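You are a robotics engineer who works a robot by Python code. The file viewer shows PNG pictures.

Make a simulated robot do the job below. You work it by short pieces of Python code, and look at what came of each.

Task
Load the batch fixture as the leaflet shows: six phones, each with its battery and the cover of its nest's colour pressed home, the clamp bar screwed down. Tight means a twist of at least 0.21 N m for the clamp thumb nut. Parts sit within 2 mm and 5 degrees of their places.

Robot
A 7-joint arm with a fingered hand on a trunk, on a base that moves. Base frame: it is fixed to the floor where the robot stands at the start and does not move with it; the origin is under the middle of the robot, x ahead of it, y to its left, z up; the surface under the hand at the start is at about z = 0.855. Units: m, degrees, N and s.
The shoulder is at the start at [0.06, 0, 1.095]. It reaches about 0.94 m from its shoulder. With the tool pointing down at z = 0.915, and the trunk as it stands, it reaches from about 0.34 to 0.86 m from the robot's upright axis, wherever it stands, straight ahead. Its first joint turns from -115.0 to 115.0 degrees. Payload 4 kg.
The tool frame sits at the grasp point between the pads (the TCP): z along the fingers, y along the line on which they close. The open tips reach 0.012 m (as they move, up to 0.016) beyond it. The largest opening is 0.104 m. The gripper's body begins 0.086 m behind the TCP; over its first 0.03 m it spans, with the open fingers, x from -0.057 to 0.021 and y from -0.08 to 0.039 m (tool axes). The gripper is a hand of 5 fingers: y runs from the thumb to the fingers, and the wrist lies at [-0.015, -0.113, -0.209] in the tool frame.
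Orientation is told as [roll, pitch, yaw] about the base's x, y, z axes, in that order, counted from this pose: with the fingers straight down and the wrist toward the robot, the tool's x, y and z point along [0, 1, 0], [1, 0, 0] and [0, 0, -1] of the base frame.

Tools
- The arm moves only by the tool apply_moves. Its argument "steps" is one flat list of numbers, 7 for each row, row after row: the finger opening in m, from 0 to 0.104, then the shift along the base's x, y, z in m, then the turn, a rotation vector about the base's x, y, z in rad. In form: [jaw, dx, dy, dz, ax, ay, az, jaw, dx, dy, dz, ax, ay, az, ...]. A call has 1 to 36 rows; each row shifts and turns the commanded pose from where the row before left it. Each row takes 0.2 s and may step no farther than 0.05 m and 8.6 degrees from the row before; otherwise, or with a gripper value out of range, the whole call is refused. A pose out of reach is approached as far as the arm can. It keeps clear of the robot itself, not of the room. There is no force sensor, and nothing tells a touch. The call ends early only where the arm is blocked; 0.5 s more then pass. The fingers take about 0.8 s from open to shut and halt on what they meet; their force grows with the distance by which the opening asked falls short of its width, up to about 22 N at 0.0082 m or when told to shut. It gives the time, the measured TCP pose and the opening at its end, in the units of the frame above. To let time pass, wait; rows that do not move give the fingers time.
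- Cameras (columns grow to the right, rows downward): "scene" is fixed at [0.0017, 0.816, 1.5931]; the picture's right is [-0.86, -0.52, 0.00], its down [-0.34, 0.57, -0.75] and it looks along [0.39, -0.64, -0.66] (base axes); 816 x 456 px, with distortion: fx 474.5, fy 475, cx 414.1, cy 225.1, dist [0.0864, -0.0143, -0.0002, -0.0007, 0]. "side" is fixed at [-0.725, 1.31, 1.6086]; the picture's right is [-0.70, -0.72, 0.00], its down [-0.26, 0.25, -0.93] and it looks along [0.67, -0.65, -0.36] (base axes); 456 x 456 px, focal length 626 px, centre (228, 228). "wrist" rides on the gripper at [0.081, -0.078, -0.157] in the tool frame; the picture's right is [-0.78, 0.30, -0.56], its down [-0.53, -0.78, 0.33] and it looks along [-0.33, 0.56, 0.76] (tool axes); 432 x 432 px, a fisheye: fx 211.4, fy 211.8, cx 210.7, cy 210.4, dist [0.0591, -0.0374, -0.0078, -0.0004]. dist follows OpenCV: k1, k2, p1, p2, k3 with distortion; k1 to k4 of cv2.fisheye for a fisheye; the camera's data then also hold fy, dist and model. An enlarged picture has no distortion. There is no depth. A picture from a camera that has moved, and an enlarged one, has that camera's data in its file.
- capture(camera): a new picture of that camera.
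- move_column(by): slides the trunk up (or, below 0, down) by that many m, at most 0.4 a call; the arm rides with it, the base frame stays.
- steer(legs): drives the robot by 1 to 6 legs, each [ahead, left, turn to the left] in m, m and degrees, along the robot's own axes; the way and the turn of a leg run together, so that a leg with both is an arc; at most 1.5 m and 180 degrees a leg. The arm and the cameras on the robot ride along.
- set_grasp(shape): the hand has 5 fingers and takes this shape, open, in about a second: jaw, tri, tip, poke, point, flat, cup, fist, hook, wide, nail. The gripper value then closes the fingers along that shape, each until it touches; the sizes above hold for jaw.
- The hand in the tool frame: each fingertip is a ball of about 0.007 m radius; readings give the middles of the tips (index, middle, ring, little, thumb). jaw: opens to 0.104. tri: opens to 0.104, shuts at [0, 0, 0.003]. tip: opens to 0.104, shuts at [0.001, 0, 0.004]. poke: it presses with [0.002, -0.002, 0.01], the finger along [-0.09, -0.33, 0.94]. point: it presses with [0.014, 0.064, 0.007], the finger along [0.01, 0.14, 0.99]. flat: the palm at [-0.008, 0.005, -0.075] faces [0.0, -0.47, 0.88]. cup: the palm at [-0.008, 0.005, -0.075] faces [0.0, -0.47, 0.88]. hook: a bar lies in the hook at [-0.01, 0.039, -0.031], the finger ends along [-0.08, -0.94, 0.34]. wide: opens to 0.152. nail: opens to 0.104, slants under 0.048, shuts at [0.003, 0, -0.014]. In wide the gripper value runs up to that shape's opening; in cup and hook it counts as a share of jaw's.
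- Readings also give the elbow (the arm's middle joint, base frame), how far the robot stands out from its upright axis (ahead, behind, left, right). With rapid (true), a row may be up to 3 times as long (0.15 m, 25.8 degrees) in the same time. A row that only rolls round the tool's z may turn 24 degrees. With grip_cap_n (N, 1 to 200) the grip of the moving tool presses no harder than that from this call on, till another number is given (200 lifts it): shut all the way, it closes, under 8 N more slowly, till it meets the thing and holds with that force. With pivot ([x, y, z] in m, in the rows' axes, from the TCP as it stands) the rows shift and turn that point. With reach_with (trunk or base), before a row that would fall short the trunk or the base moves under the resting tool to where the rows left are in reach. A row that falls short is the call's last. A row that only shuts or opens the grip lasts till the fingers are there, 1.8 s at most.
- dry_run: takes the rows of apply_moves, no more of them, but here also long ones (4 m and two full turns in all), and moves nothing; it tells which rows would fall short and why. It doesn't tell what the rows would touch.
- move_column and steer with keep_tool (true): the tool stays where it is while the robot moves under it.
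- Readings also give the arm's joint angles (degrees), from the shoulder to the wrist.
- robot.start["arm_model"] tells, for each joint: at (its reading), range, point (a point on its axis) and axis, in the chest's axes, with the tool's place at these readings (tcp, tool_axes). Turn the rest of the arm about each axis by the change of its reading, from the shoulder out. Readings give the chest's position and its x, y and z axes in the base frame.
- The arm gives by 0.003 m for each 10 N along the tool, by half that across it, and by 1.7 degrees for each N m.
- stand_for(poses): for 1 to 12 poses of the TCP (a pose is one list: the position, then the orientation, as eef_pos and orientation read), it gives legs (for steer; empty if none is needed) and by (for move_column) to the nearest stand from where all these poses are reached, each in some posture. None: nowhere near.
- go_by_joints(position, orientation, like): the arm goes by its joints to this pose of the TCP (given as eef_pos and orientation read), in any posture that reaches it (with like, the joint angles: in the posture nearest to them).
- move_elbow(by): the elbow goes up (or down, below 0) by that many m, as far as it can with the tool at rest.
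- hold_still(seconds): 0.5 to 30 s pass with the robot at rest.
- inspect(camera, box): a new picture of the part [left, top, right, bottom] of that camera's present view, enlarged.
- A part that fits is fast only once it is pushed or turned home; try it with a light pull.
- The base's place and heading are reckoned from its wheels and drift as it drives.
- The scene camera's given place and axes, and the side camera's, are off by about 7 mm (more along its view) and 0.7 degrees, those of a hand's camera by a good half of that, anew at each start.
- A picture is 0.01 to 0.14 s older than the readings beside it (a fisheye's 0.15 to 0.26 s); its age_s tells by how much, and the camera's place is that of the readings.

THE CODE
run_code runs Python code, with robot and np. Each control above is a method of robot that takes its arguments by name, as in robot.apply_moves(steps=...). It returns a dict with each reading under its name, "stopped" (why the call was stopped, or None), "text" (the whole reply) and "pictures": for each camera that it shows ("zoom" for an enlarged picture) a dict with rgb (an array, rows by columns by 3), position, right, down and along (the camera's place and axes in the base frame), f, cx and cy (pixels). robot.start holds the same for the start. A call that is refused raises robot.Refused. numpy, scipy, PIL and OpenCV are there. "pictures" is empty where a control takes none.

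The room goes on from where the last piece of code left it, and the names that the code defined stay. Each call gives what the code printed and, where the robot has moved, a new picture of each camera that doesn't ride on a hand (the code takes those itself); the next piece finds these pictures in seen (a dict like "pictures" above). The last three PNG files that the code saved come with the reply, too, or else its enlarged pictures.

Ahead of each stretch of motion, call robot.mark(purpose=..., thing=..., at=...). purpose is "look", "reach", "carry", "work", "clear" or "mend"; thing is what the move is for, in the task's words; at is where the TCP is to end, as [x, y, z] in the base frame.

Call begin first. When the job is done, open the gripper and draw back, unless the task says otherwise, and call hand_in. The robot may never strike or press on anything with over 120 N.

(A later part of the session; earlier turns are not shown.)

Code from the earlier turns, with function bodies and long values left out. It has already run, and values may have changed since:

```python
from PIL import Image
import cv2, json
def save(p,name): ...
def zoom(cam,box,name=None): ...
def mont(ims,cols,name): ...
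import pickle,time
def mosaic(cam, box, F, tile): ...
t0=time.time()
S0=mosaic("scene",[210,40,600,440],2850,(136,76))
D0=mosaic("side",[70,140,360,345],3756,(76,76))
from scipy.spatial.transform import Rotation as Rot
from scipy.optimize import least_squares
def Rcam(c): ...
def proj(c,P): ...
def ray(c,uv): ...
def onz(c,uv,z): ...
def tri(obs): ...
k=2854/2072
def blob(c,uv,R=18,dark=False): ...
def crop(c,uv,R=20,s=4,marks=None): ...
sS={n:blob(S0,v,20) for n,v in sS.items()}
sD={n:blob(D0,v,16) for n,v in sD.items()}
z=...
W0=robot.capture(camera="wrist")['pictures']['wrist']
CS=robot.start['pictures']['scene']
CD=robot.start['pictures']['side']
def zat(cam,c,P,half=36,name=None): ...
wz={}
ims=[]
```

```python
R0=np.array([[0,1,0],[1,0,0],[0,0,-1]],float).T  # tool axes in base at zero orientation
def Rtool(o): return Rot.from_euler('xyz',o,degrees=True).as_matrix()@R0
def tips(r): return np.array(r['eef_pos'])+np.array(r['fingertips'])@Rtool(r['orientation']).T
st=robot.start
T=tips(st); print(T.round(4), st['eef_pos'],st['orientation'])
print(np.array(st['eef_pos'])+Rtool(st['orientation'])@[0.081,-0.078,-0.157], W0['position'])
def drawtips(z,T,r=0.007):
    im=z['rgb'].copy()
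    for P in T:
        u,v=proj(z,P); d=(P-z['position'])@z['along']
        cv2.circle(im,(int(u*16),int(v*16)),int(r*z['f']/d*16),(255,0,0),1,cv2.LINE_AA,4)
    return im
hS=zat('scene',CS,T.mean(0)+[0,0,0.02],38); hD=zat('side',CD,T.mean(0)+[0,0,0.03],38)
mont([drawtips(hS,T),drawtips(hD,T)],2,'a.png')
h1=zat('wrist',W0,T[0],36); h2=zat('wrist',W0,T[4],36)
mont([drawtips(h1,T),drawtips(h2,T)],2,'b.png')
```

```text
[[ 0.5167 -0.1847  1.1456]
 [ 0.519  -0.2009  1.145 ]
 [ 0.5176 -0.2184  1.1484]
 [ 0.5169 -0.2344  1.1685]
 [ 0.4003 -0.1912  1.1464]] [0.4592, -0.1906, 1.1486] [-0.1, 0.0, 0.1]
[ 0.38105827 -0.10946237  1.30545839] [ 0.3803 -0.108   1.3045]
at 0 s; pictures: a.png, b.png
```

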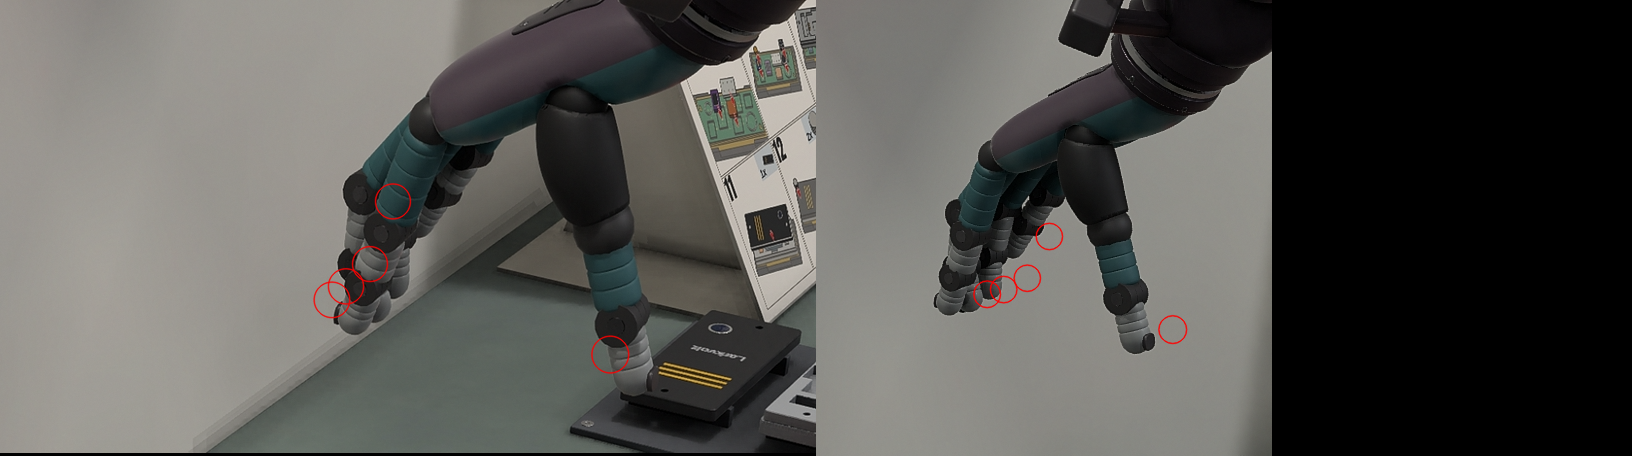

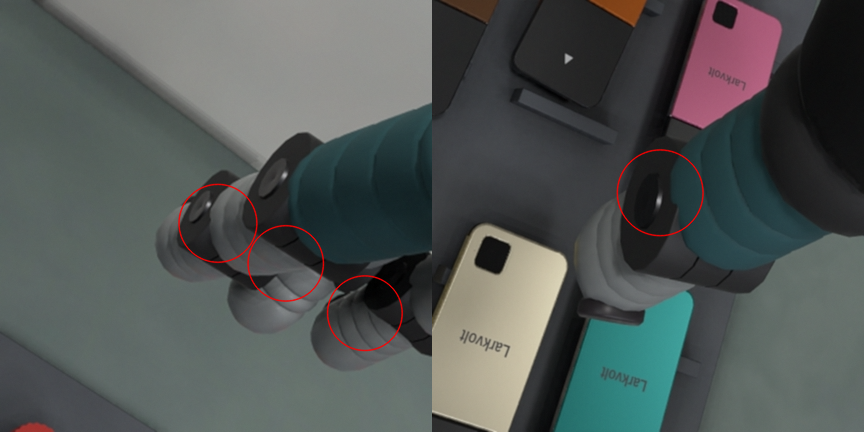

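```python
def circ(z,uv,r,R=40,s=5):
    im=crop(z,uv,R,s); cv2.circle(im,(int(R*s),int(R*s)),int(r*s),(255,0,0),1,cv2.LINE_AA); return im
def rad(z,P,r=0.007): return r*z['f']/((P-z['position'])@z['along'])
ims=[circ(hS,(355,316),rad(hS,T[0])),circ(hS,(634,378),rad(hS,T[4])),circ(hD,(134,301),rad(hD,T[0])),circ(hD,(319,336),rad(hD,T[4])),
circ(h1,(193,244),rad(h1,T[0]),80,2.5),circ(h1,(267,294),rad(h1,T[1]),80,2.5),circ(h1,(351,332),rad(h1,T[2]),80,2.5),circ(h2,(186,265),rad(h2,T[4]),80,2.5)]
mont(ims,4,'a.png')
for z in (h1,h2): print({k:v for k,v in z.items() if k!='rgb'})
im=cv2.resize(W0['rgb'],None,fx=2.5,fy=2.5,interpolation=cv2.INTER_CUBIC)
for P in T:
    u,v=(proj(W0,P)+0.5)*2.5-0.5; cv2.circle(im,(int(u),int(v)),4,(255,0,0),-1)
Image.fromarray(im).save('b.png')
```

```text
{'position': array([ 0.3803, -0.108 ,  1.3045]), 'right': array([ 0.2964, -0.7765,  0.5561]), 'down': array([-0.7773, -0.5344, -0.3319]), 'along': array([ 0.5549, -0.3338, -0.762 ]), 'f': 1237.5, 'cx': 152.8, 'cy': 291.2, 'age_s': 0.198}
{'position': array([ 0.3803, -0.108 ,  1.3045]), 'right': array([ 0.2964, -0.7765,  0.5561]), 'down': array([-0.7773, -0.5344, -0.3319]), 'along': array([ 0.5549, -0.3338, -0.762 ]), 'f': 976.7, 'cx': 334.2, 'cy': -306.6, 'age_s': 0.198}
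at 0 s; pictures: a.png, b.png
```

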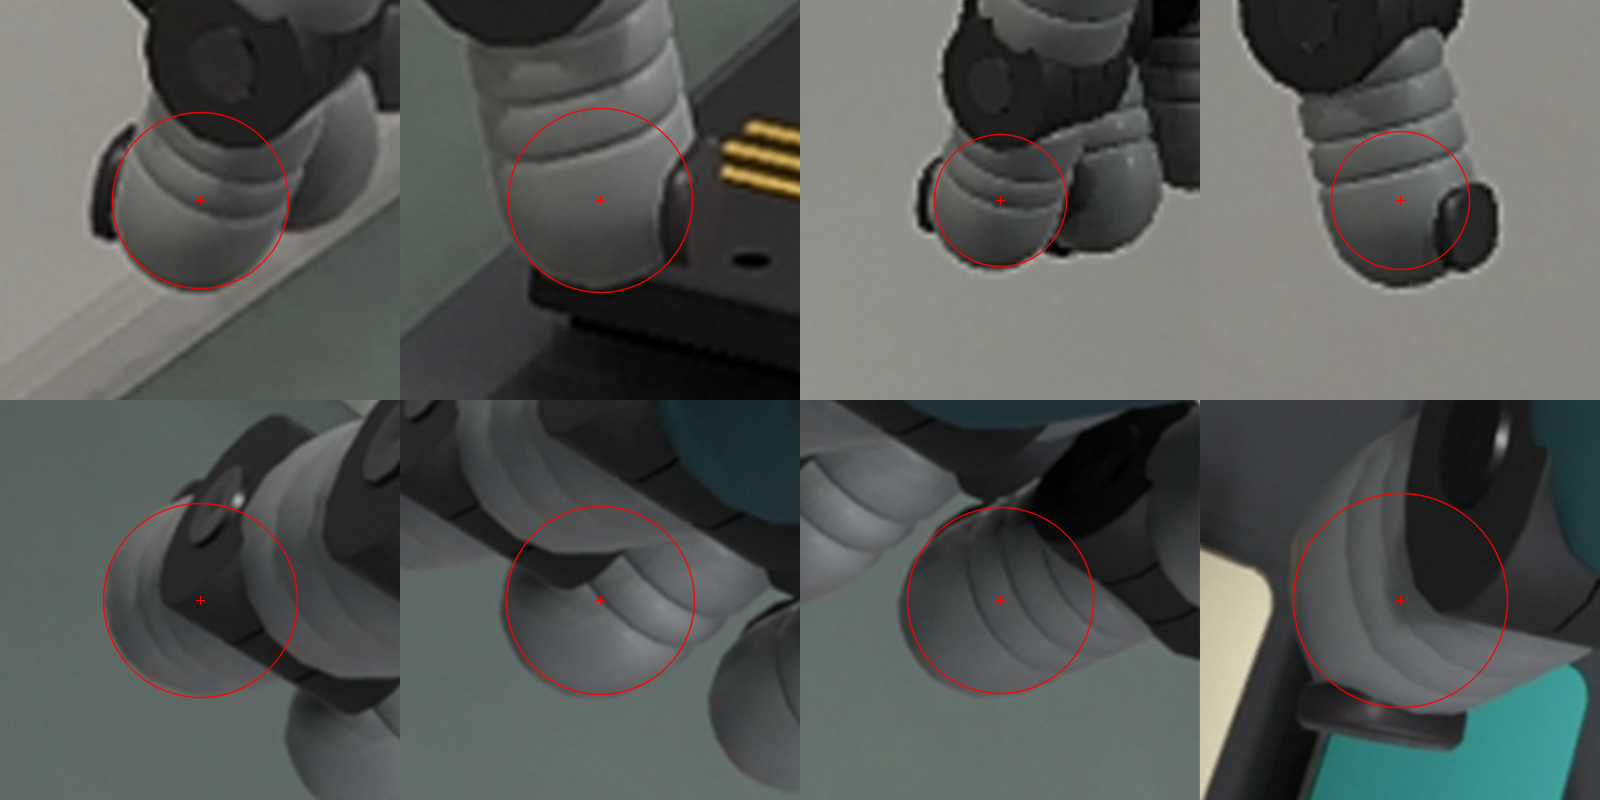

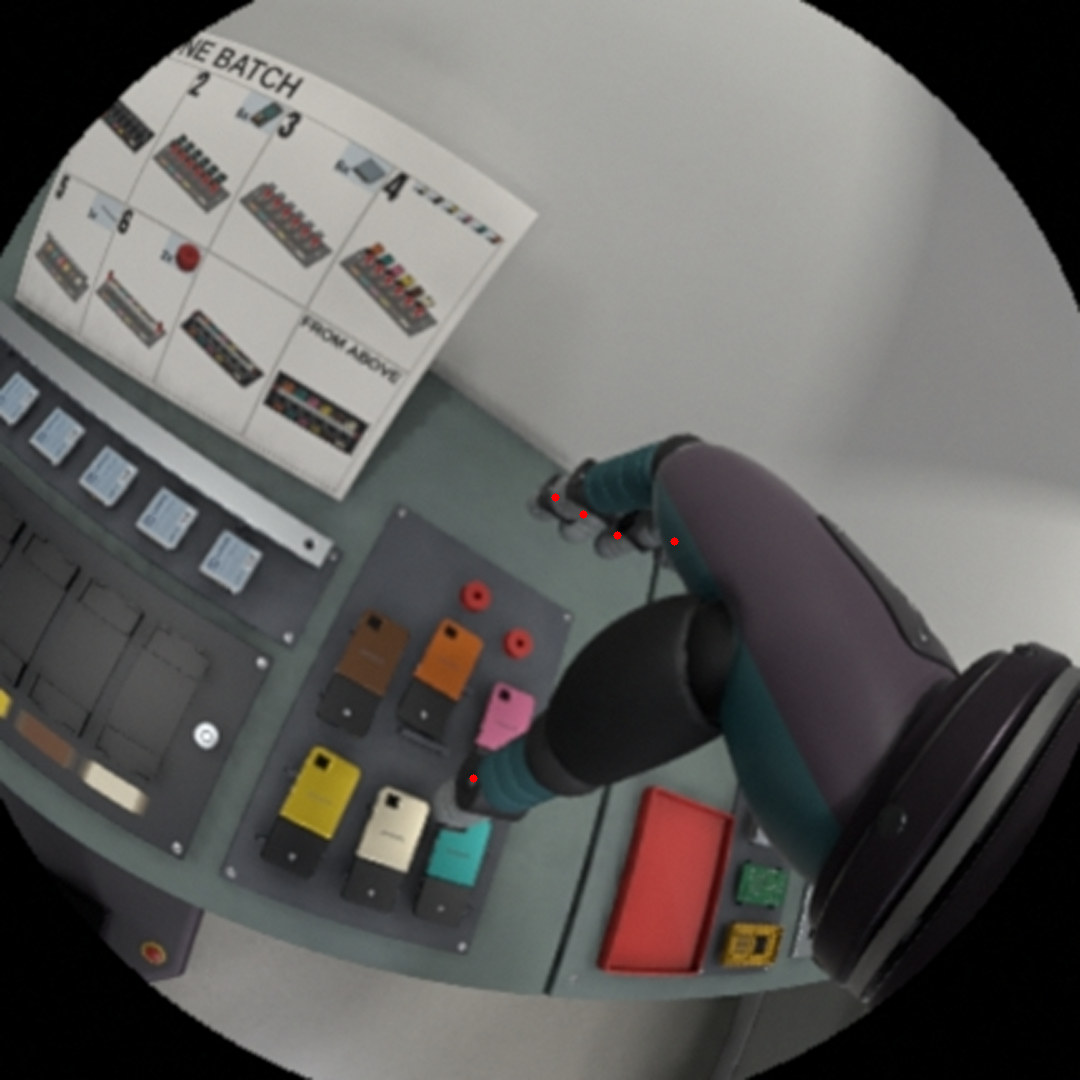

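```python
OBS=[]  # (view id, point name, normalized xy, sigma in normalized units)
VIEWS={'scene':dict(position=np.array(CS['position']),R=Rcam(CS),kind='scene'),'side':dict(position=np.array(CD['position']),R=Rcam(CD),kind='side')}
def addview(vid,c): VIEWS[vid]=dict(position=np.array(c['position']),R=Rcam(c),kind='wrist')
def addobs(vid,name,z,uv,s=0.7): OBS.append((vid,name,np.array([(uv[0]-z['cx'])/z['f'],(uv[1]-z['cy'])/z['f']]),s/z['f']))
addview('w0',W0)
for n,v in sS.items(): addobs('scene',n,S0,v)
for n,v in sD.items(): addobs('side',n,D0,v)
wp={'B3':(263,203),'F3':(274,168),'F4':(235,198),'C1':(238,217),'C2':(228,209),'C3':(262,173),'C4':(288,167)}
wp={n:blob(wz[n],v,15) if n in('B3','F4') else np.array(v,float) for n,v in wp.items()}
mont([crop(wz[n],v) for n,v in wp.items()],7,'a.png')
for n,v in wp.items(): addobs('w0',n,wz[n],v,0.8)
addobs('scene','i0',hS,(355,316.4),1); addobs('scene','t0',hS,(633,375.5),1.5)
addobs('side','i0',hD,(134,301.2),1); addobs('side','t0',hD,(319.5,337),1.5)
addobs('w0','i0',h1,(193.5,243.5),2); addobs('w0','m0',h1,(266,294),2); addobs('w0','r0',h1,(348.5,332),2); addobs('w0','t0',h2,(190,260),5)
PRI={'i0':(T[0],0.001),'m0':(T[1],0.001),'r0':(T[2],0.001),'t0':(T[4],0.001)}
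LEVEL=[['P1','P2','P3','P4','B1','B2','B3','C1','C2','C3','C4'],['F1','F2','F3','F4']]
CAL={'scene':np.zeros(6),'side':np.zeros(6),'wrist':np.zeros(6)}
PTS={}
def campose(v,cal,own=None):
    d=cal[v['kind']]
    R=Rot.from_rotvec(d[3:]).as_matrix()@v['R']; p=v['position']+v['R'].T@d[:3]
    if own is not None:
        p=p+own[:3]; R=R@Rot.from_rotvec(own[3:]).as_matrix().T
    return p,R
OWN={}
def BA(verbose=True,sp=0.0006,sr=0.12):
    global CAL
    names=sorted({o[1] for o in OBS}); wv=[k for k,v in VIEWS.items() if v['kind']=='wrist']
    for n in names:
        if n not in PTS:
            if n in PRI: PTS[n]=np.array(PRI[n][0])
            else:
                o=[o for o in OBS if o[1]==n][0]; p,R=campose(VIEWS[o[0]],CAL); d=R.T@np.r_[o[2],1]; PTS[n]=p+d*(0.87-p[2])/d[2]
    x0=np.concatenate([CAL['scene'],CAL['side'],CAL['wrist']]+[OWN.get(k,np.zeros(6)) for k in wv]+[PTS[n] for n in names])
    def unpack(x):
        cal={'scene':x[:6],'side':x[6:12],'wrist':x[12:18]}
        own={k:x[18+6*i:24+6*i] for i,k in enumerate(wv)}
        o=18+6*len(wv); return cal,own,{n:x[o+3*i:o+3*i+3] for i,n in enumerate(names)}
    def res(x):
        cal,own,P=unpack(x); cp={k:campose(v,cal,own.get(k)) for k,v in VIEWS.items()}
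        r=[]
        for vid,n,xy,s in OBS:
            p,R=cp[vid]; q=R@(P[n]-p); r.append((q[:2]/q[2]-xy)/s)
        for k,f in (('scene',1),('side',1),('wrist',0.6)):
            r.append(cal[k]/(f*np.array([.005,.005,.01,.009,.009,.009])))
        for k in wv: r.append(own[k]/np.array([sp]*3+[np.radians(sr)]*3))
        for n,(p,s) in PRI.items():
            if n in P: r.append((P[n]-p)/s)
        for g in LEVEL:
            zz=np.array([P[n][2] for n in g if n in P]); r.append((zz-zz.mean())/0.0001)
        return np.concatenate(r)
    sol=least_squares(res,x0,x_scale=0.001,loss='soft_l1',f_scale=2)
    cal,own,P=unpack(sol.x); CAL={k:v.copy() for k,v in cal.items()}; OWN.update(own); PTS.update(P)
    r=res(sol.x)
    if verbose:
        print('cost',sol.cost,len(r),len(x0))
        for k,v in CAL.items(): print(k,(v[:3]*1000).round(1),np.degrees(v[3:]).round(2))
        for k in wv: print(k,(own[k][:3]*1000).round(1),np.degrees(own[k][3:]).round(2))
        for i,o in enumerate(OBS):
            if np.abs(r[2*i:2*i+2]).max()>2: print('big',o[0],o[1],r[2*i:2*i+2].round(1))
        for n,(p,s) in PRI.items():
            if n in P: print(n,((P[n]-p)*1000).round(1))
    return sol
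sol=BA()
for n in sorted(PTS): print(n,PTS[n].round(4))
```

```text
cost 9.242204968885755 133 81
scene [-1.2 -4.6 -7.6] [0.07 0.24 0.59]
side [1.  0.6 1.4] [-0.1  -0.56  0.24]
wrist [ 3.4 -3.4  9.7] [-0.21 -0.24 -0.06]
w0 [ 0.2 -0.1  0. ] [-0.01 -0.04 -0.  ]
i0 [ 0.2  0.2 -0.1]
m0 [-0.9 -0.7 -0.3]
r0 [0.8 0.5 0.3]
t0 [-0.6  0.2 -0.2]
B1 [0.5702 0.3205 0.8545]
B2 [0.4859 0.3203 0.8544]
B3 [ 0.4872 -0.1443  0.8545]
C1 [ 0.6468 -0.1805  0.8544]
C2 [ 0.6475 -0.395   0.8545]
C3 [ 0.2929 -0.3958  0.8545]
C4 [ 0.2923 -0.1812  0.8545]
F1 [0.455  0.3103 0.8615]
F2 [0.2909 0.3099 0.8615]
F3 [ 0.2922 -0.1352  0.8615]
F4 [ 0.4562 -0.1343  0.8615]
P1 [0.5549 0.3566 0.8545]
P2 [0.2906 0.356  0.8545]
P3 [0.2899 0.57   0.8545]
P4 [0.5542 0.5707 0.8545]
i0 [ 0.5169 -0.1845  1.1455]
m0 [ 0.5181 -0.2016  1.1447]
r0 [ 0.5184 -0.2179  1.1488]
t0 [ 0.3997 -0.191   1.1462]
at 0 s; pictures: a.png
```

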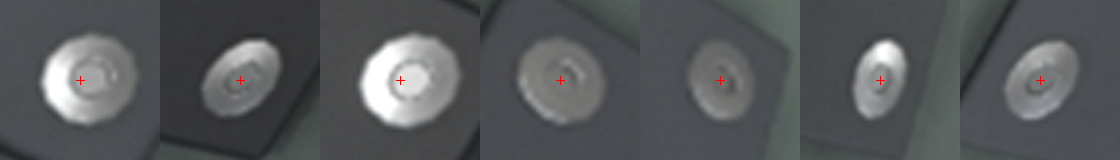

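```python
for i,o in enumerate(OBS):
    if o[0]=='w0' and o[1] in('B3','F4'):
        d=np.array({'B3':(2.25,-0.25),'F4':(2.5,0)}[o[1]])/wz[o[1]]['f']; OBS[i]=(o[0],o[1],o[2]+d,o[3])
sol=BA()
def fix(z,kind=None,vid=None):
    # picture with corrected pose
    if kind is None:
        kind='scene' if abs(z['position'][2]-1.5931)<1e-3 and abs(z['position'][1]-0.816)<1e-3 else 'side' if abs(z['position'][0]+0.725)<1e-3 else 'wrist'
    p,R=campose(dict(position=np.array(z['position']),R=Rcam(z),kind=kind),CAL,OWN.get(vid))
    o=dict(z); o.update(position=p,right=R[0],down=R[1],along=R[2]); return o
def ortho(c,xr,yr,z,res=0.0003,grid=0.01,gain=1.0):
    # up = +x, left = +y
    xs=np.arange(xr[1],xr[0],-res); ys=np.arange(yr[1],yr[0],-res)
    X,Y=np.meshgrid(xs,ys,indexing='ij'); uv=proj(c,np.stack([X,Y,np.full_like(X,z)],-1)).astype(np.float32)
    im=cv2.remap(c['rgb'],uv[...,0],uv[...,1],cv2.INTER_CUBIC)
    if gain!=1: im=(255*(im/255.)**(1/gain)).astype(np.uint8)
    if grid:
        for x in np.arange(np.ceil(xr[0]/grid)*grid,xr[1],grid):
            v=int(round((xr[1]-x)/res)); cv2.line(im,(0,v),(8,v),(255,255,0),1); cv2.putText(im,'%d'%round(x*1000),(9,v+4),0,0.35,(255,255,0),1)
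        for y in np.arange(np.ceil(yr[0]/grid)*grid,yr[1],grid):
            u=int(round((yr[1]-y)/res)); cv2.line(im,(u,0),(u,8),(255,255,0),1); cv2.putText(im,'%d'%round(y*1000),(u-10,20),0,0.35,(255,255,0),1)
    return im
S=fix(S0); D=fix(D0)
for n in sorted(PTS): print(n,PTS[n].round(4))
# phone height: correlate scene/side orthos
def bestz(cams,xr,yr,zs,res=0.0003):
    out=[]
    for z in zs:
        a=[ortho(c,xr,yr,z,res,0).astype(np.float32).mean(2) for c in cams]
        a=[cv2.GaussianBlur(i,(0,0),1)-cv2.GaussianBlur(i,(0,0),6) for i in a]
        out.append(np.corrcoef(a[0].ravel(),a[1].ravel())[0,1])
    return zs[int(np.argmax(out))],max(out)
Image.fromarray(ortho(S,(0.27,0.58),(0.34,0.59),0.877,0.00025,0.02)).save('a.png')
Image.fromarray(ortho(D,(0.27,0.58),(0.34,0.59),0.877,0.00025,0.02)).save('b.png')
```

```text
cost 8.771926114137045 133 81
scene [-1.  -5.1 -7.6] [0.08 0.27 0.54]
side [1.  0.4 0.7] [-0.1  -0.55  0.21]
wrist [ 3.2 -3.3  9.9] [-0.23 -0.29 -0.08]
w0 [ 0.2 -0.1  0. ] [-0.01 -0.05 -0.  ]
i0 [ 0.2  0.2 -0. ]
m0 [-1.  -0.7 -0.3]
r0 [0.8 0.5 0.3]
t0 [-0.6  0.3 -0.2]
B1 [0.5712 0.32   0.8541]
B2 [0.4868 0.3199 0.8541]
B3 [ 0.488  -0.145   0.8541]
C1 [ 0.6475 -0.1809  0.8541]
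C2 [ 0.6481 -0.3955  0.8541]
C3 [ 0.2933 -0.3958  0.8541]
C4 [ 0.2927 -0.1813  0.8541]
F1 [0.4559 0.3098 0.861 ]
F2 [0.2916 0.3096 0.861 ]
F3 [ 0.2926 -0.1353  0.861 ]
F4 [ 0.457  -0.1351  0.861 ]
P1 [0.556  0.3562 0.8541]
P2 [0.2913 0.3557 0.8541]
P3 [0.2906 0.5699 0.8541]
P4 [0.5554 0.5704 0.8541]
i0 [ 0.5169 -0.1845  1.1456]
m0 [ 0.5181 -0.2016  1.1447]
r0 [ 0.5184 -0.2179  1.1488]
t0 [ 0.3997 -0.1909  1.1462]
at 0 s; pictures: a.png, b.png
```

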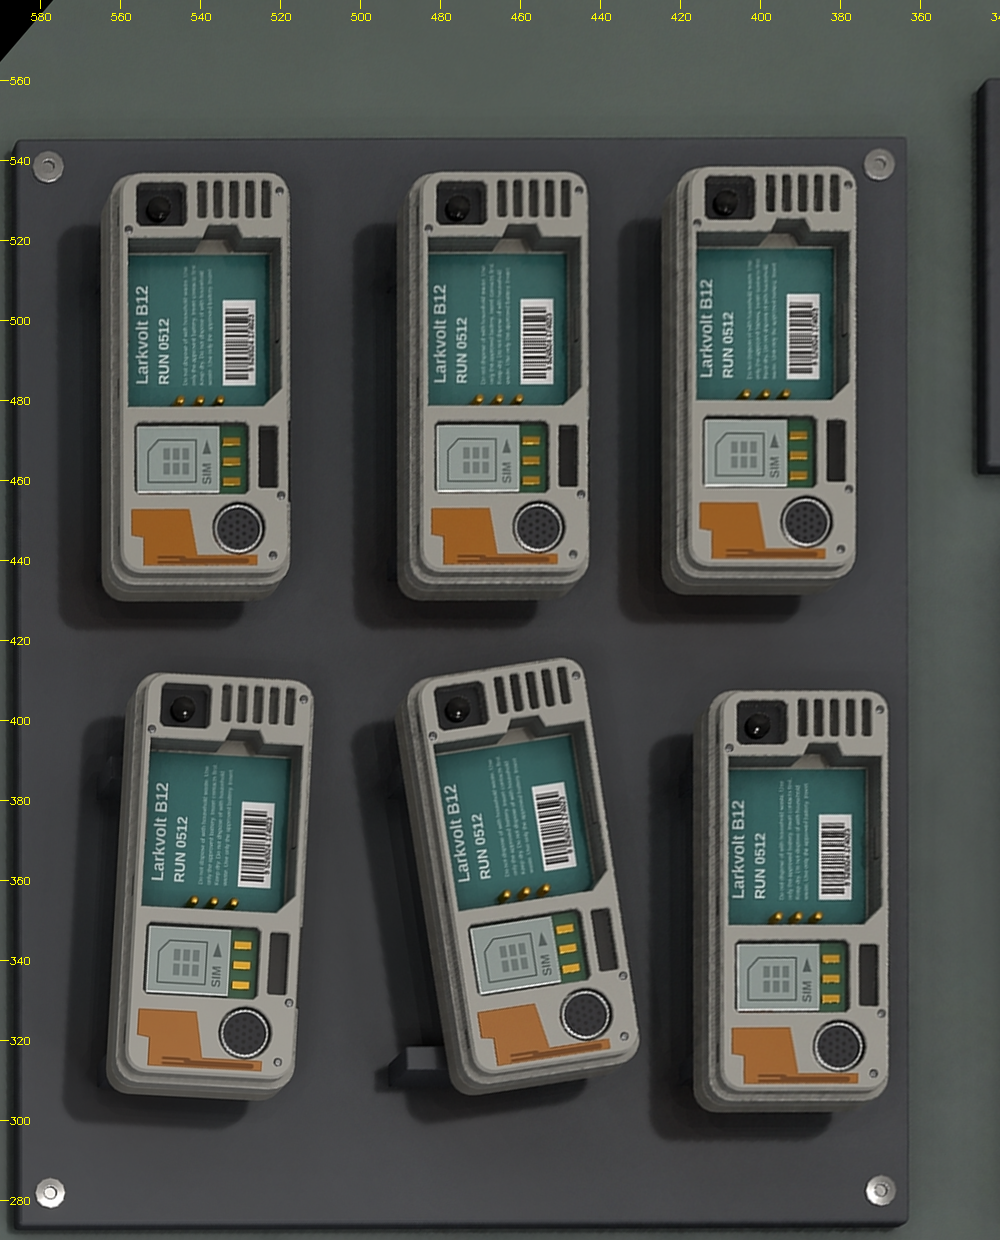

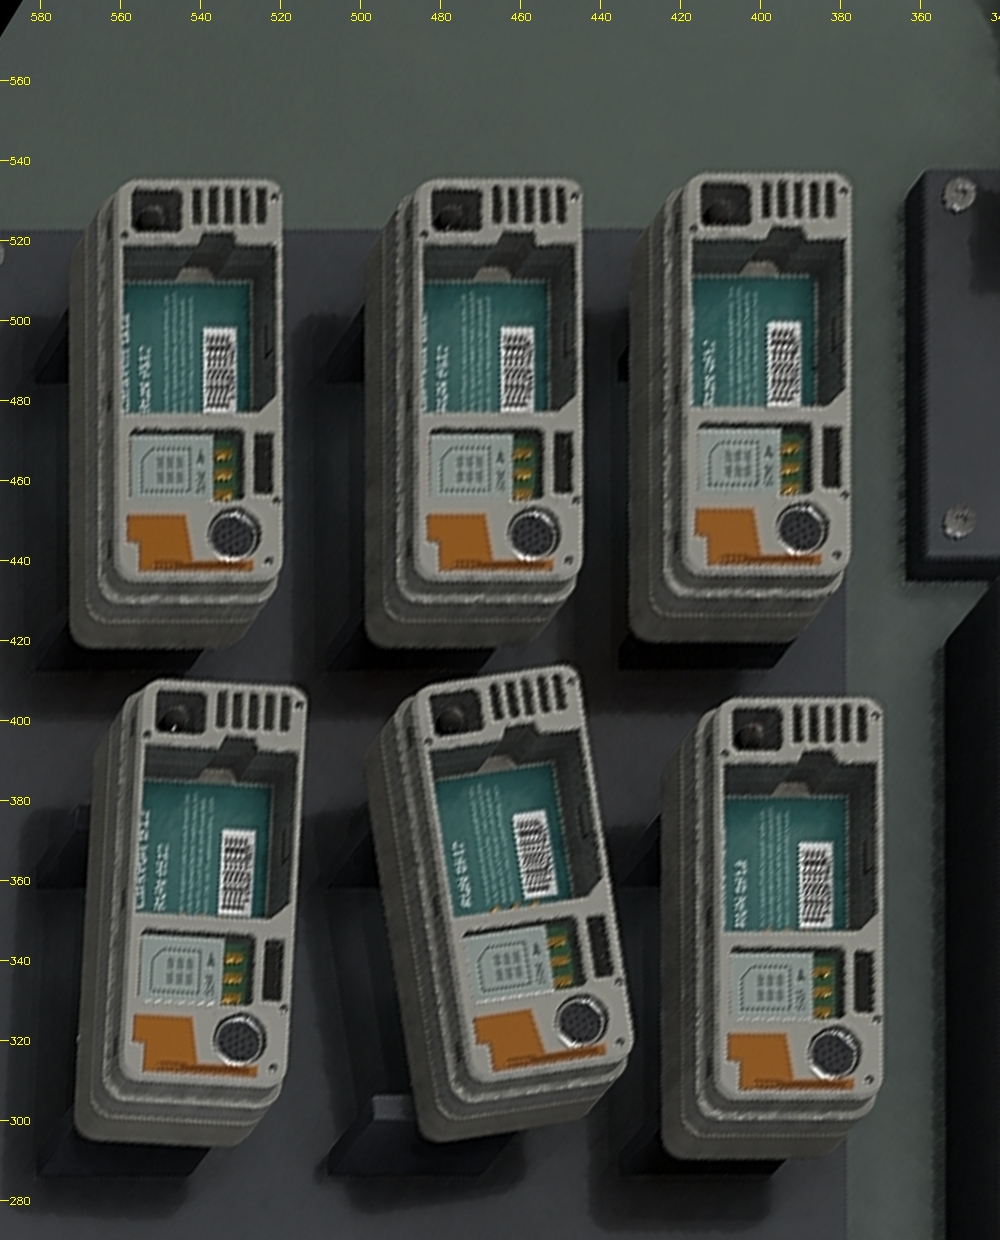

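```python
zs=np.arange(0.855,0.89,0.0002)
print('phone top',bestz([S,D],(0.44,0.457),(0.52,0.557),zs),bestz([S,D],(0.312,0.328),(0.372,0.405),zs),bestz([S,D],(0.523,0.536),(0.38,0.415),zs))
print('bay floor',bestz([S,D],(0.49,0.51),(0.528,0.545),np.arange(0.865,0.875,0.0002)))
Image.fromarray(ortho(S,(0.28,0.59),(0.08,0.34),0.869,0.00025,0.02,1.8)).save('a.png')
Image.fromarray(ortho(S,(0.28,0.59),(-0.16,0.10),0.869,0.00025,0.02,1.8)).save('b.png')
Image.fromarray(ortho(S,(0.28,0.66),(-0.41,-0.17),0.872,0.0003,0.02,1.3)).save('c.png')
```

```text
phone top (np.float64(0.8751999999999978), np.float64(0.747916632169985)) (np.float64(0.8749999999999978), np.float64(0.6685877884823486)) (np.float64(0.8753999999999977), np.float64(0.9511292288068394))
bay floor (np.float64(0.8697999999999995), np.float64(0.8919253048157445))
at 0 s; pictures: a.png, b.png, c.png
```

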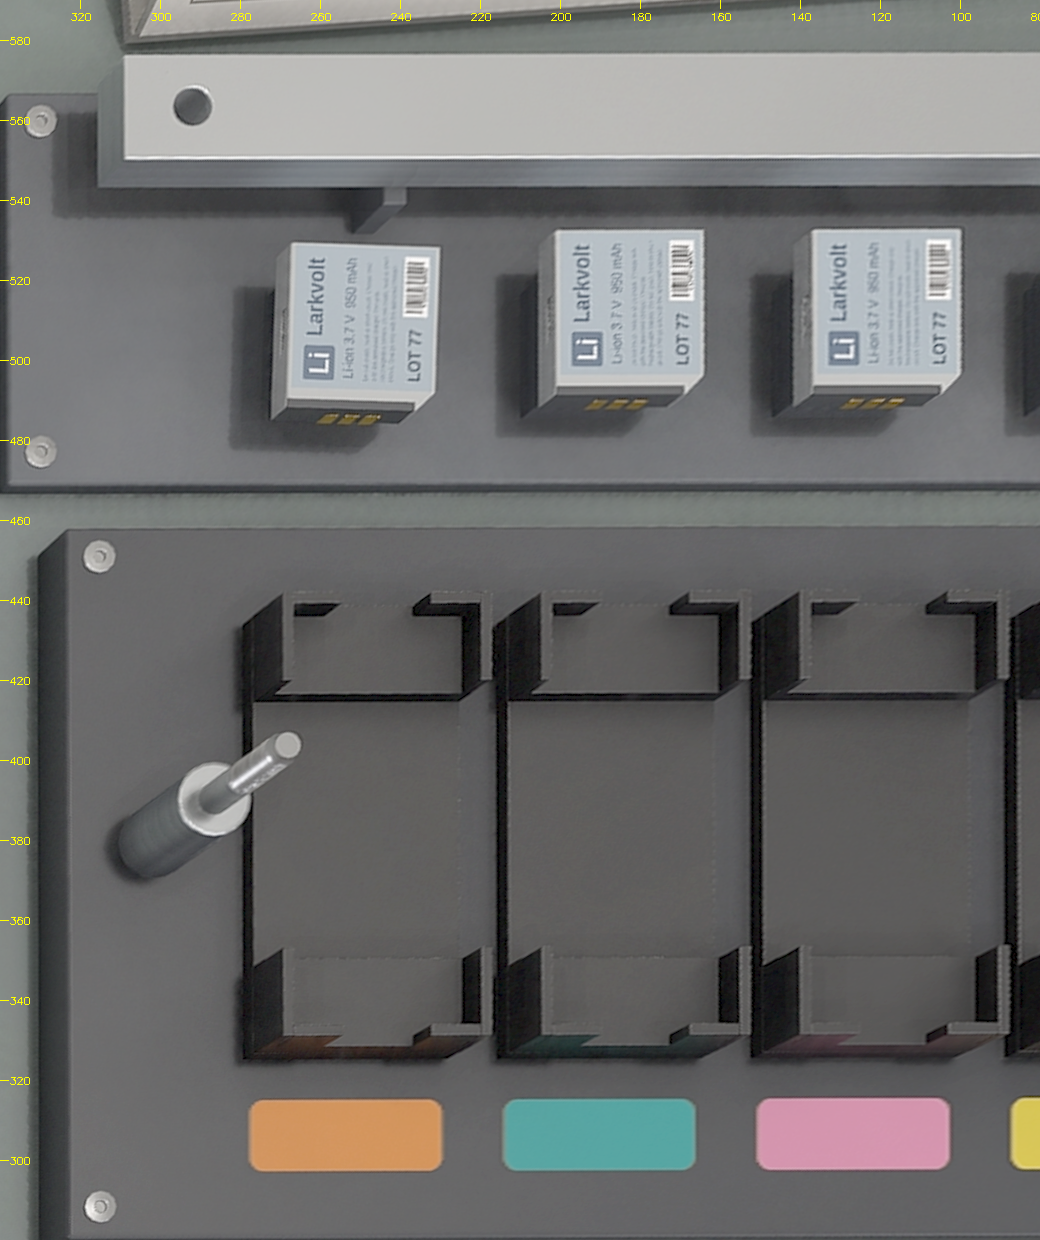

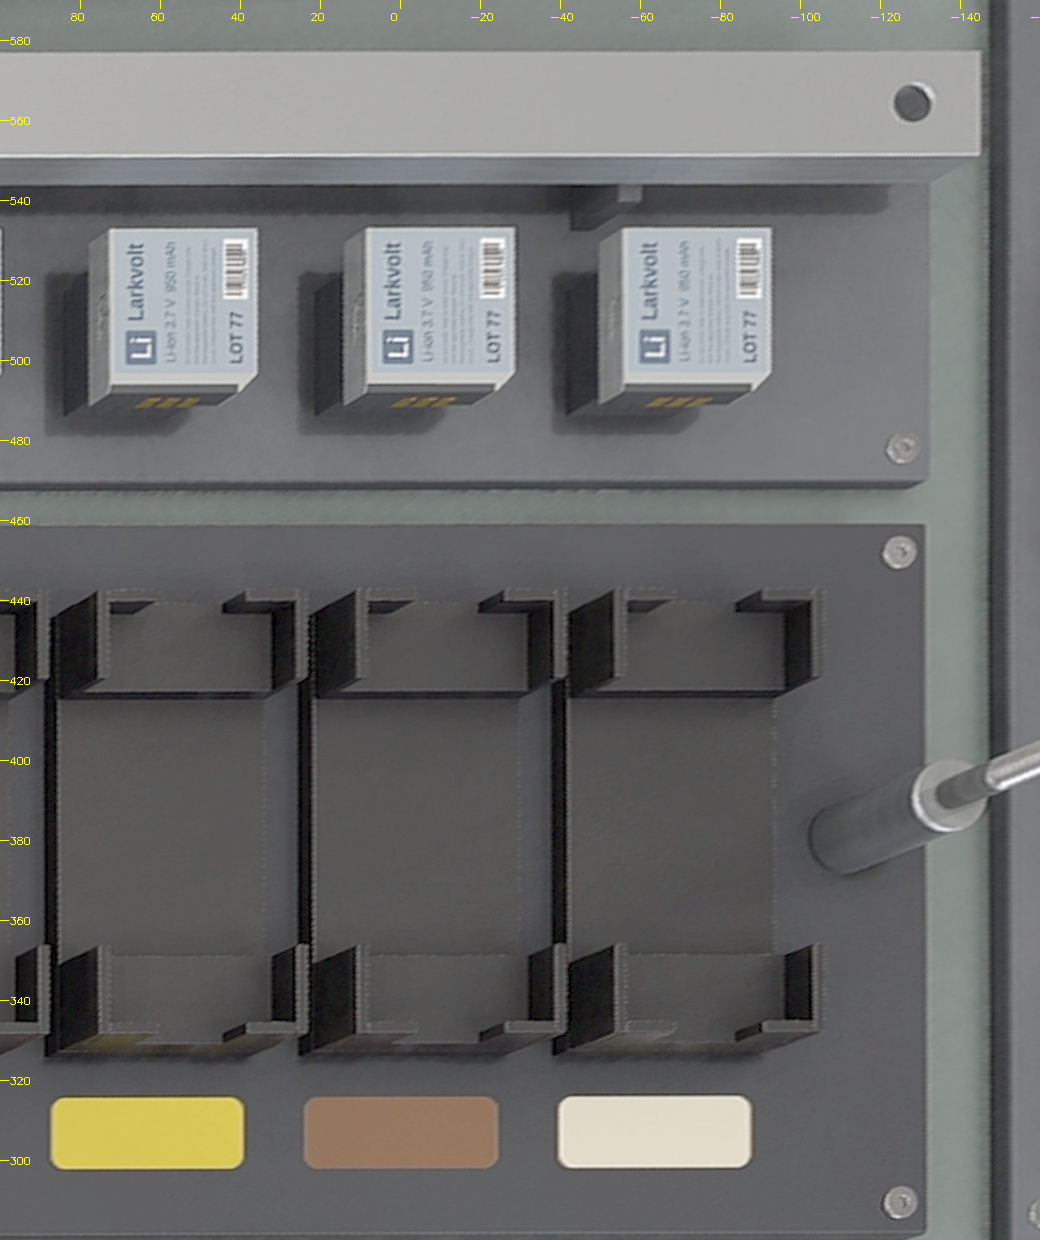

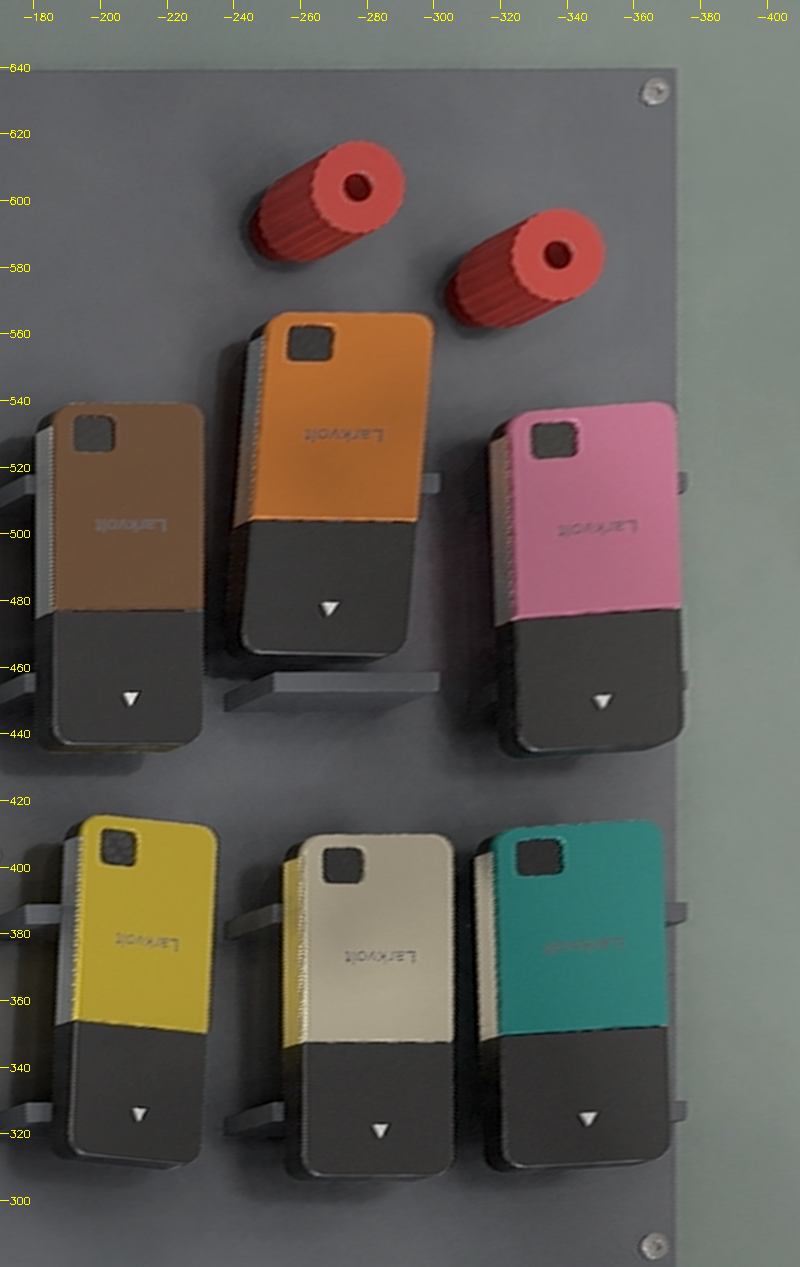

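```python
def wortho(Wc,xr,yr,z,res=0.00025,grid=0.02,gain=1.0,half=36,vid=None,ret=False):
    # top-down picture from wrist tiles
    Wf=fix(Wc,'wrist',vid)
    xs=np.arange(xr[1],xr[0],-res); ys=np.arange(yr[1],yr[0],-res)
    X,Y=np.meshgrid(xs,ys,indexing='ij'); P=np.stack([X,Y,np.full_like(X,z)],-1)
    uv=proj(Wf,P); ok=(np.hypot(uv[...,0]-210.7,uv[...,1]-210.4)<232)&(uv.min(-1)>0)&(uv.max(-1)<431)
    step=int(2*half*0.8); cells={(int(a),int(b)) for a,b in (uv[ok][::50]//step)}
    tiles=[]
    for a,b in sorted(cells):
        x0=int(np.clip((a+.5)*step-half,0,432-2*half)); y0=int(np.clip((b+.5)*step-half,0,432-2*half))
        try: tiles.append(zoom('wrist',[x0,y0,x0+2*half,y0+2*half]))
        except robot.Refused as e: print(e)
    return tiles
def tortho(tiles,xr,yr,z,res=0.00025,grid=0.02,gain=1.0,vid=None):
    xs=np.arange(xr[1],xr[0],-res); ys=np.arange(yr[1],yr[0],-res)
    X,Y=np.meshgrid(xs,ys,indexing='ij'); P=np.stack([X,Y,np.full_like(X,z)],-1)
    acc=np.zeros(X.shape+(3,),np.float32); wt=np.zeros(X.shape,np.float32)
    for t in tiles:
        c=fix(t,None,vid); uv=proj(c,P).astype(np.float32); h,w=t['rgb'].shape[:2]
        wm=np.minimum(np.minimum(uv[...,0],w-1-uv[...,0]),np.minimum(uv[...,1],h-1-uv[...,1])).clip(0,25)*c['f']**2/1e6*(((P-c['position'])@c['along'])>0)
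        if wm.max()<=0: continue
        acc+=cv2.remap(t['rgb'],uv[...,0],uv[...,1],cv2.INTER_CUBIC).astype(np.float32)*wm[...,None]; wt+=wm
    im=(acc/np.maximum(wt,1e-6)[...,None]).clip(0,255)
    im=(255*(im/255.)**(1/gain)).astype(np.uint8)
    if grid:
        for x in np.arange(np.ceil(xr[0]/grid)*grid,xr[1],grid):
            v=int(round((xr[1]-x)/res)); cv2.line(im,(0,v),(8,v),(255,255,0),1); cv2.putText(im,'%d'%round(x*1000),(9,v+4),0,0.35,(255,255,0),1)
        for y in np.arange(np.ceil(yr[0]/grid)*grid,yr[1],grid):
            u=int(round((yr[1]-y)/res)); cv2.line(im,(u,0),(u,8),(255,255,0),1); cv2.putText(im,'%d'%round(y*1000),(u-10,20),0,0.35,(255,255,0),1)
    return im
TW0=wortho(W0,(0.28,0.66),(-0.41,0.33),0.87,0.002,vid='w0'); print(len(TW0))
Image.fromarray(tortho(TW0,(0.28,0.66),(-0.41,-0.17),0.872,0.0003,0.02,1.3,'w0')).save('a.png')
Image.fromarray(tortho(TW0,(0.28,0.59),(-0.16,0.10),0.869,0.00025,0.02,1.5,'w0')).save('b.png')
mont([crop(S,proj(S,[0.51,-0.28,0.87]),170,2.5,[]),crop(D,proj(D,[0.51,-0.28,0.87]),170,2.5,[])],2,'c.png')
```

```text
20
at 0 s; pictures: a.png, b.png, c.png
```

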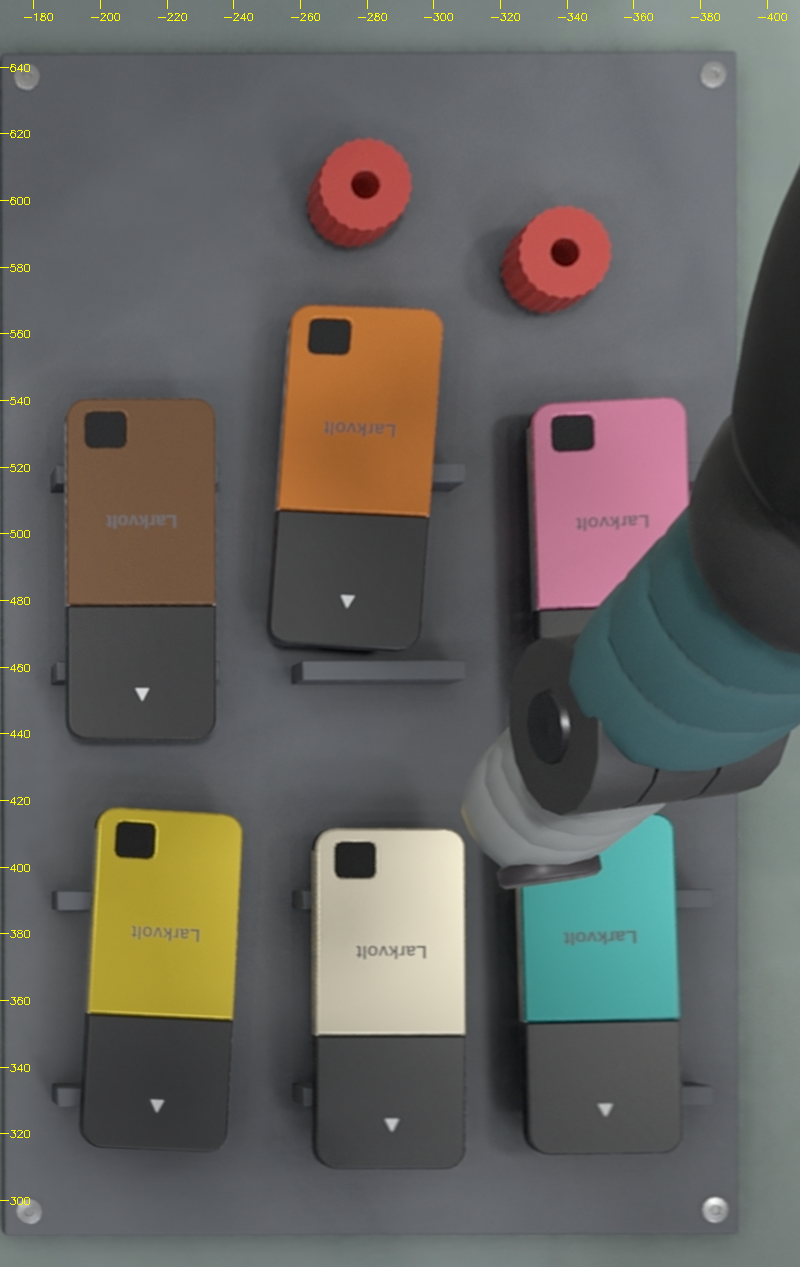

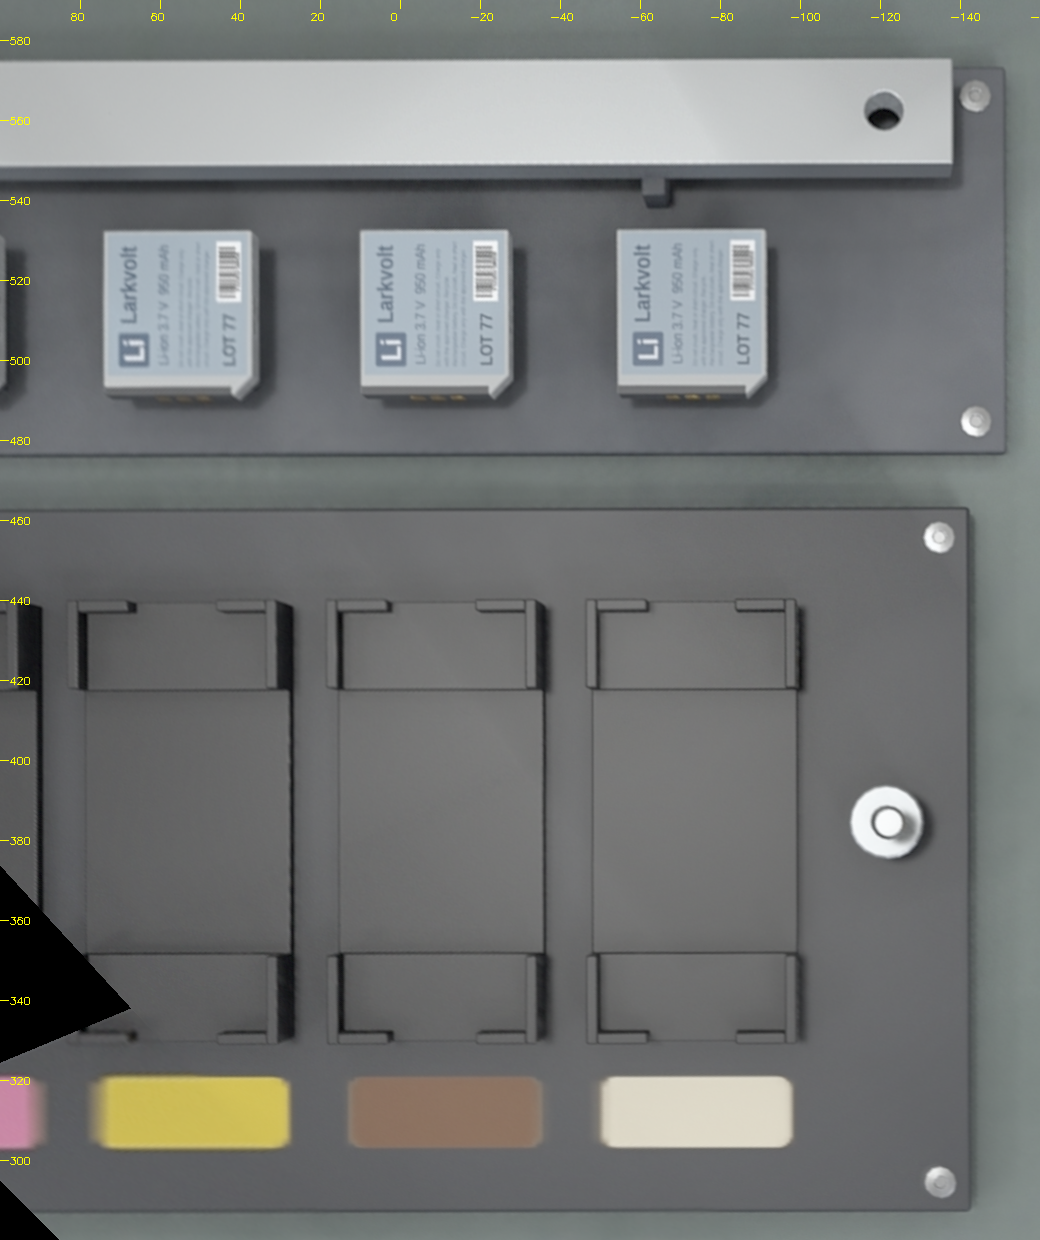

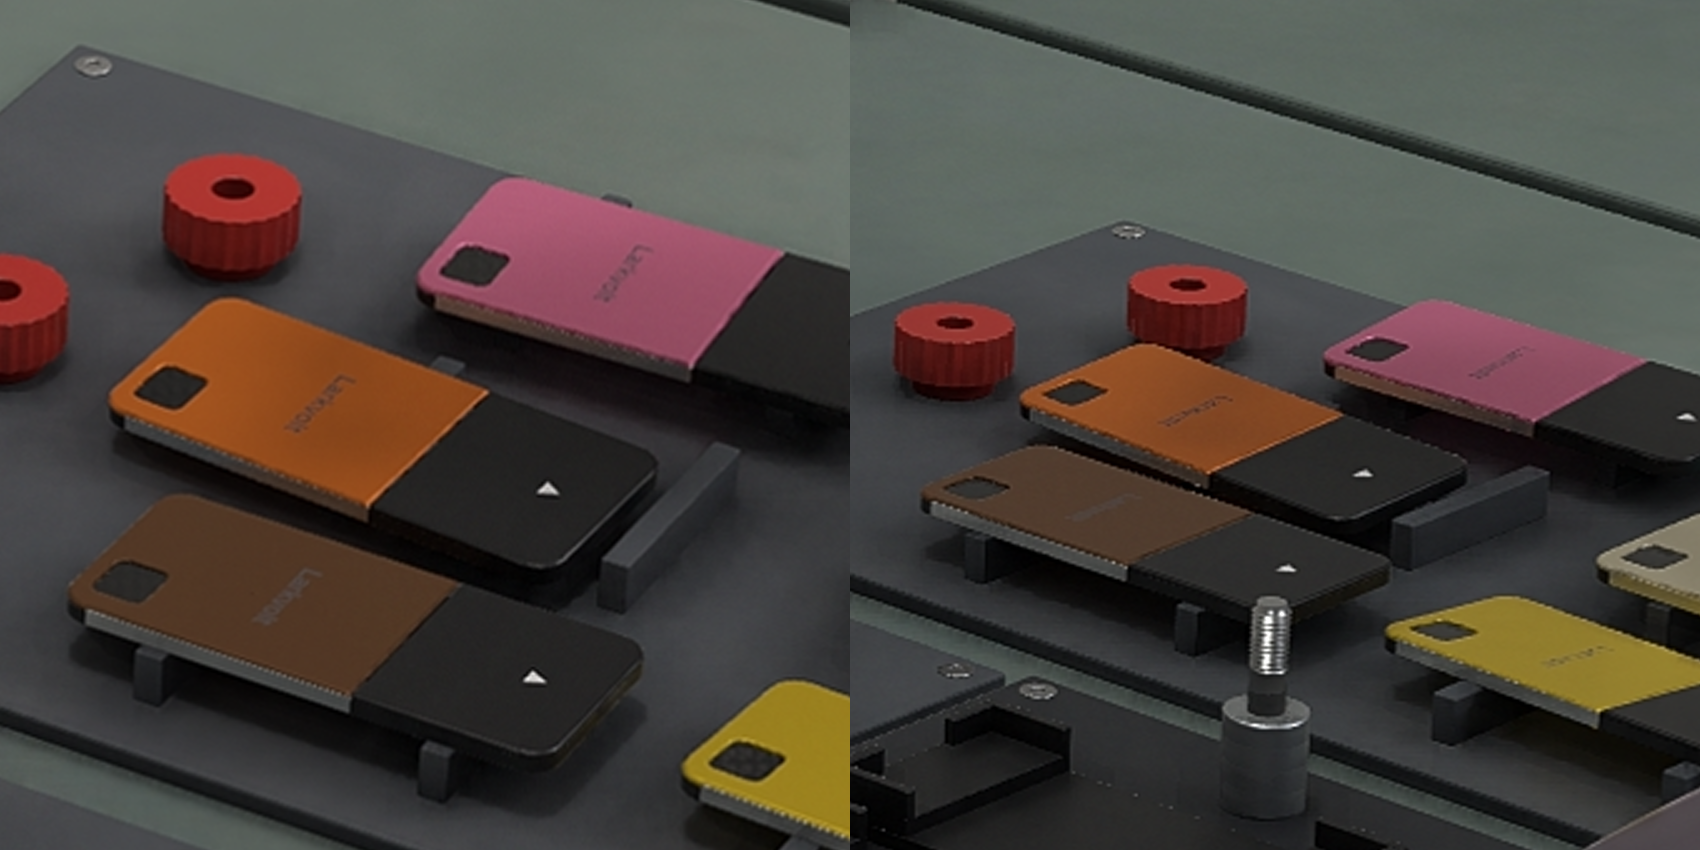

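```python
def ncc(a,b):
    a=[cv2.GaussianBlur(i.astype(np.float32).mean(2),(0,0),1.2) for i in (a,b)]
    a=[i-cv2.GaussianBlur(i,(0,0),8) for i in a]; return np.corrcoef(a[0].ravel(),a[1].ravel())[0,1]
def bz(xr,yr,zs,tiles=TW0,vid='w0'):
    o=[ncc(ortho(S,xr,yr,z,0.0003,0),tortho(tiles,xr,yr,z,0.0003,0,1,vid)) for z in zs]; return round(zs[int(np.argmax(o))],4),round(max(o),2)
print('batt',bz((0.496,0.53),(-0.09,-0.057),np.arange(0.864,0.872,0.0002)),bz((0.496,0.53),(0.038,0.07),np.arange(0.864,0.872,0.0002)))
print('cover',bz((0.44,0.535),(-0.23,-0.194),np.arange(0.864,0.874,0.0002)),bz((0.315,0.408),(-0.304,-0.268),np.arange(0.864,0.874,0.0002)))
print('orange far',bz((0.55,0.567),(-0.28,-0.26),np.arange(0.864,0.874,0.0002)),'near',bz((0.472,0.488),(-0.284,-0.264),np.arange(0.864,0.874,0.0002)))
print('nut',bz((0.595,0.612),(-0.288,-0.27),np.arange(0.866,0.876,0.0002)))
print('label',bz((0.30,0.325),(-0.10,-0.045),np.arange(0.856,0.866,0.0002)))
cur=np.array(st['eef_pos'])
def dry(poses,jaw=0.06):
    rows=[];p=cur.copy();yaw=0
    for q,y in poses:
        rows+= [jaw]+list(np.array(q)-p)+[0,0,np.radians(y-yaw)]; p=np.array(q);yaw=y
    return robot.dry_run(steps=[float(v) for v in rows])['text']
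print(dry([([0.40,0.1,1.0],70),([0.357,0.389,0.93],90),([0.357,0.389,0.875],90),([0.487,0.54,0.875],90),([0.357,0.54,0.875],90),([0.385,0.244,0.875],90),([0.385,-0.073,0.875],90),([0.513,-0.073,0.875],90),([0.36,-0.35,0.875],90),([0.517,-0.35,0.875],90)]))
```

```text
batt (np.float64(0.8702), np.float64(0.98)) (np.float64(0.8702), np.float64(0.95))
cover (np.float64(0.869), np.float64(0.94)) (np.float64(0.8686), np.float64(0.9))
orange far (np.float64(0.8668), np.float64(0.88)) near (np.float64(0.8672), np.float64(0.99))
nut (np.float64(0.8698), np.float64(0.97))
label (np.float64(0.8608), np.float64(0.98))
every row is in reach
fingertips at the last pose, as now bent (base frame): [[0.51, -0.292, 0.873], [0.527, -0.291, 0.872], [0.544, -0.291, 0.876], [0.559, -0.293, 0.895], [0.516, -0.409, 0.874]]
at 0 s; pictures: scene, side
```

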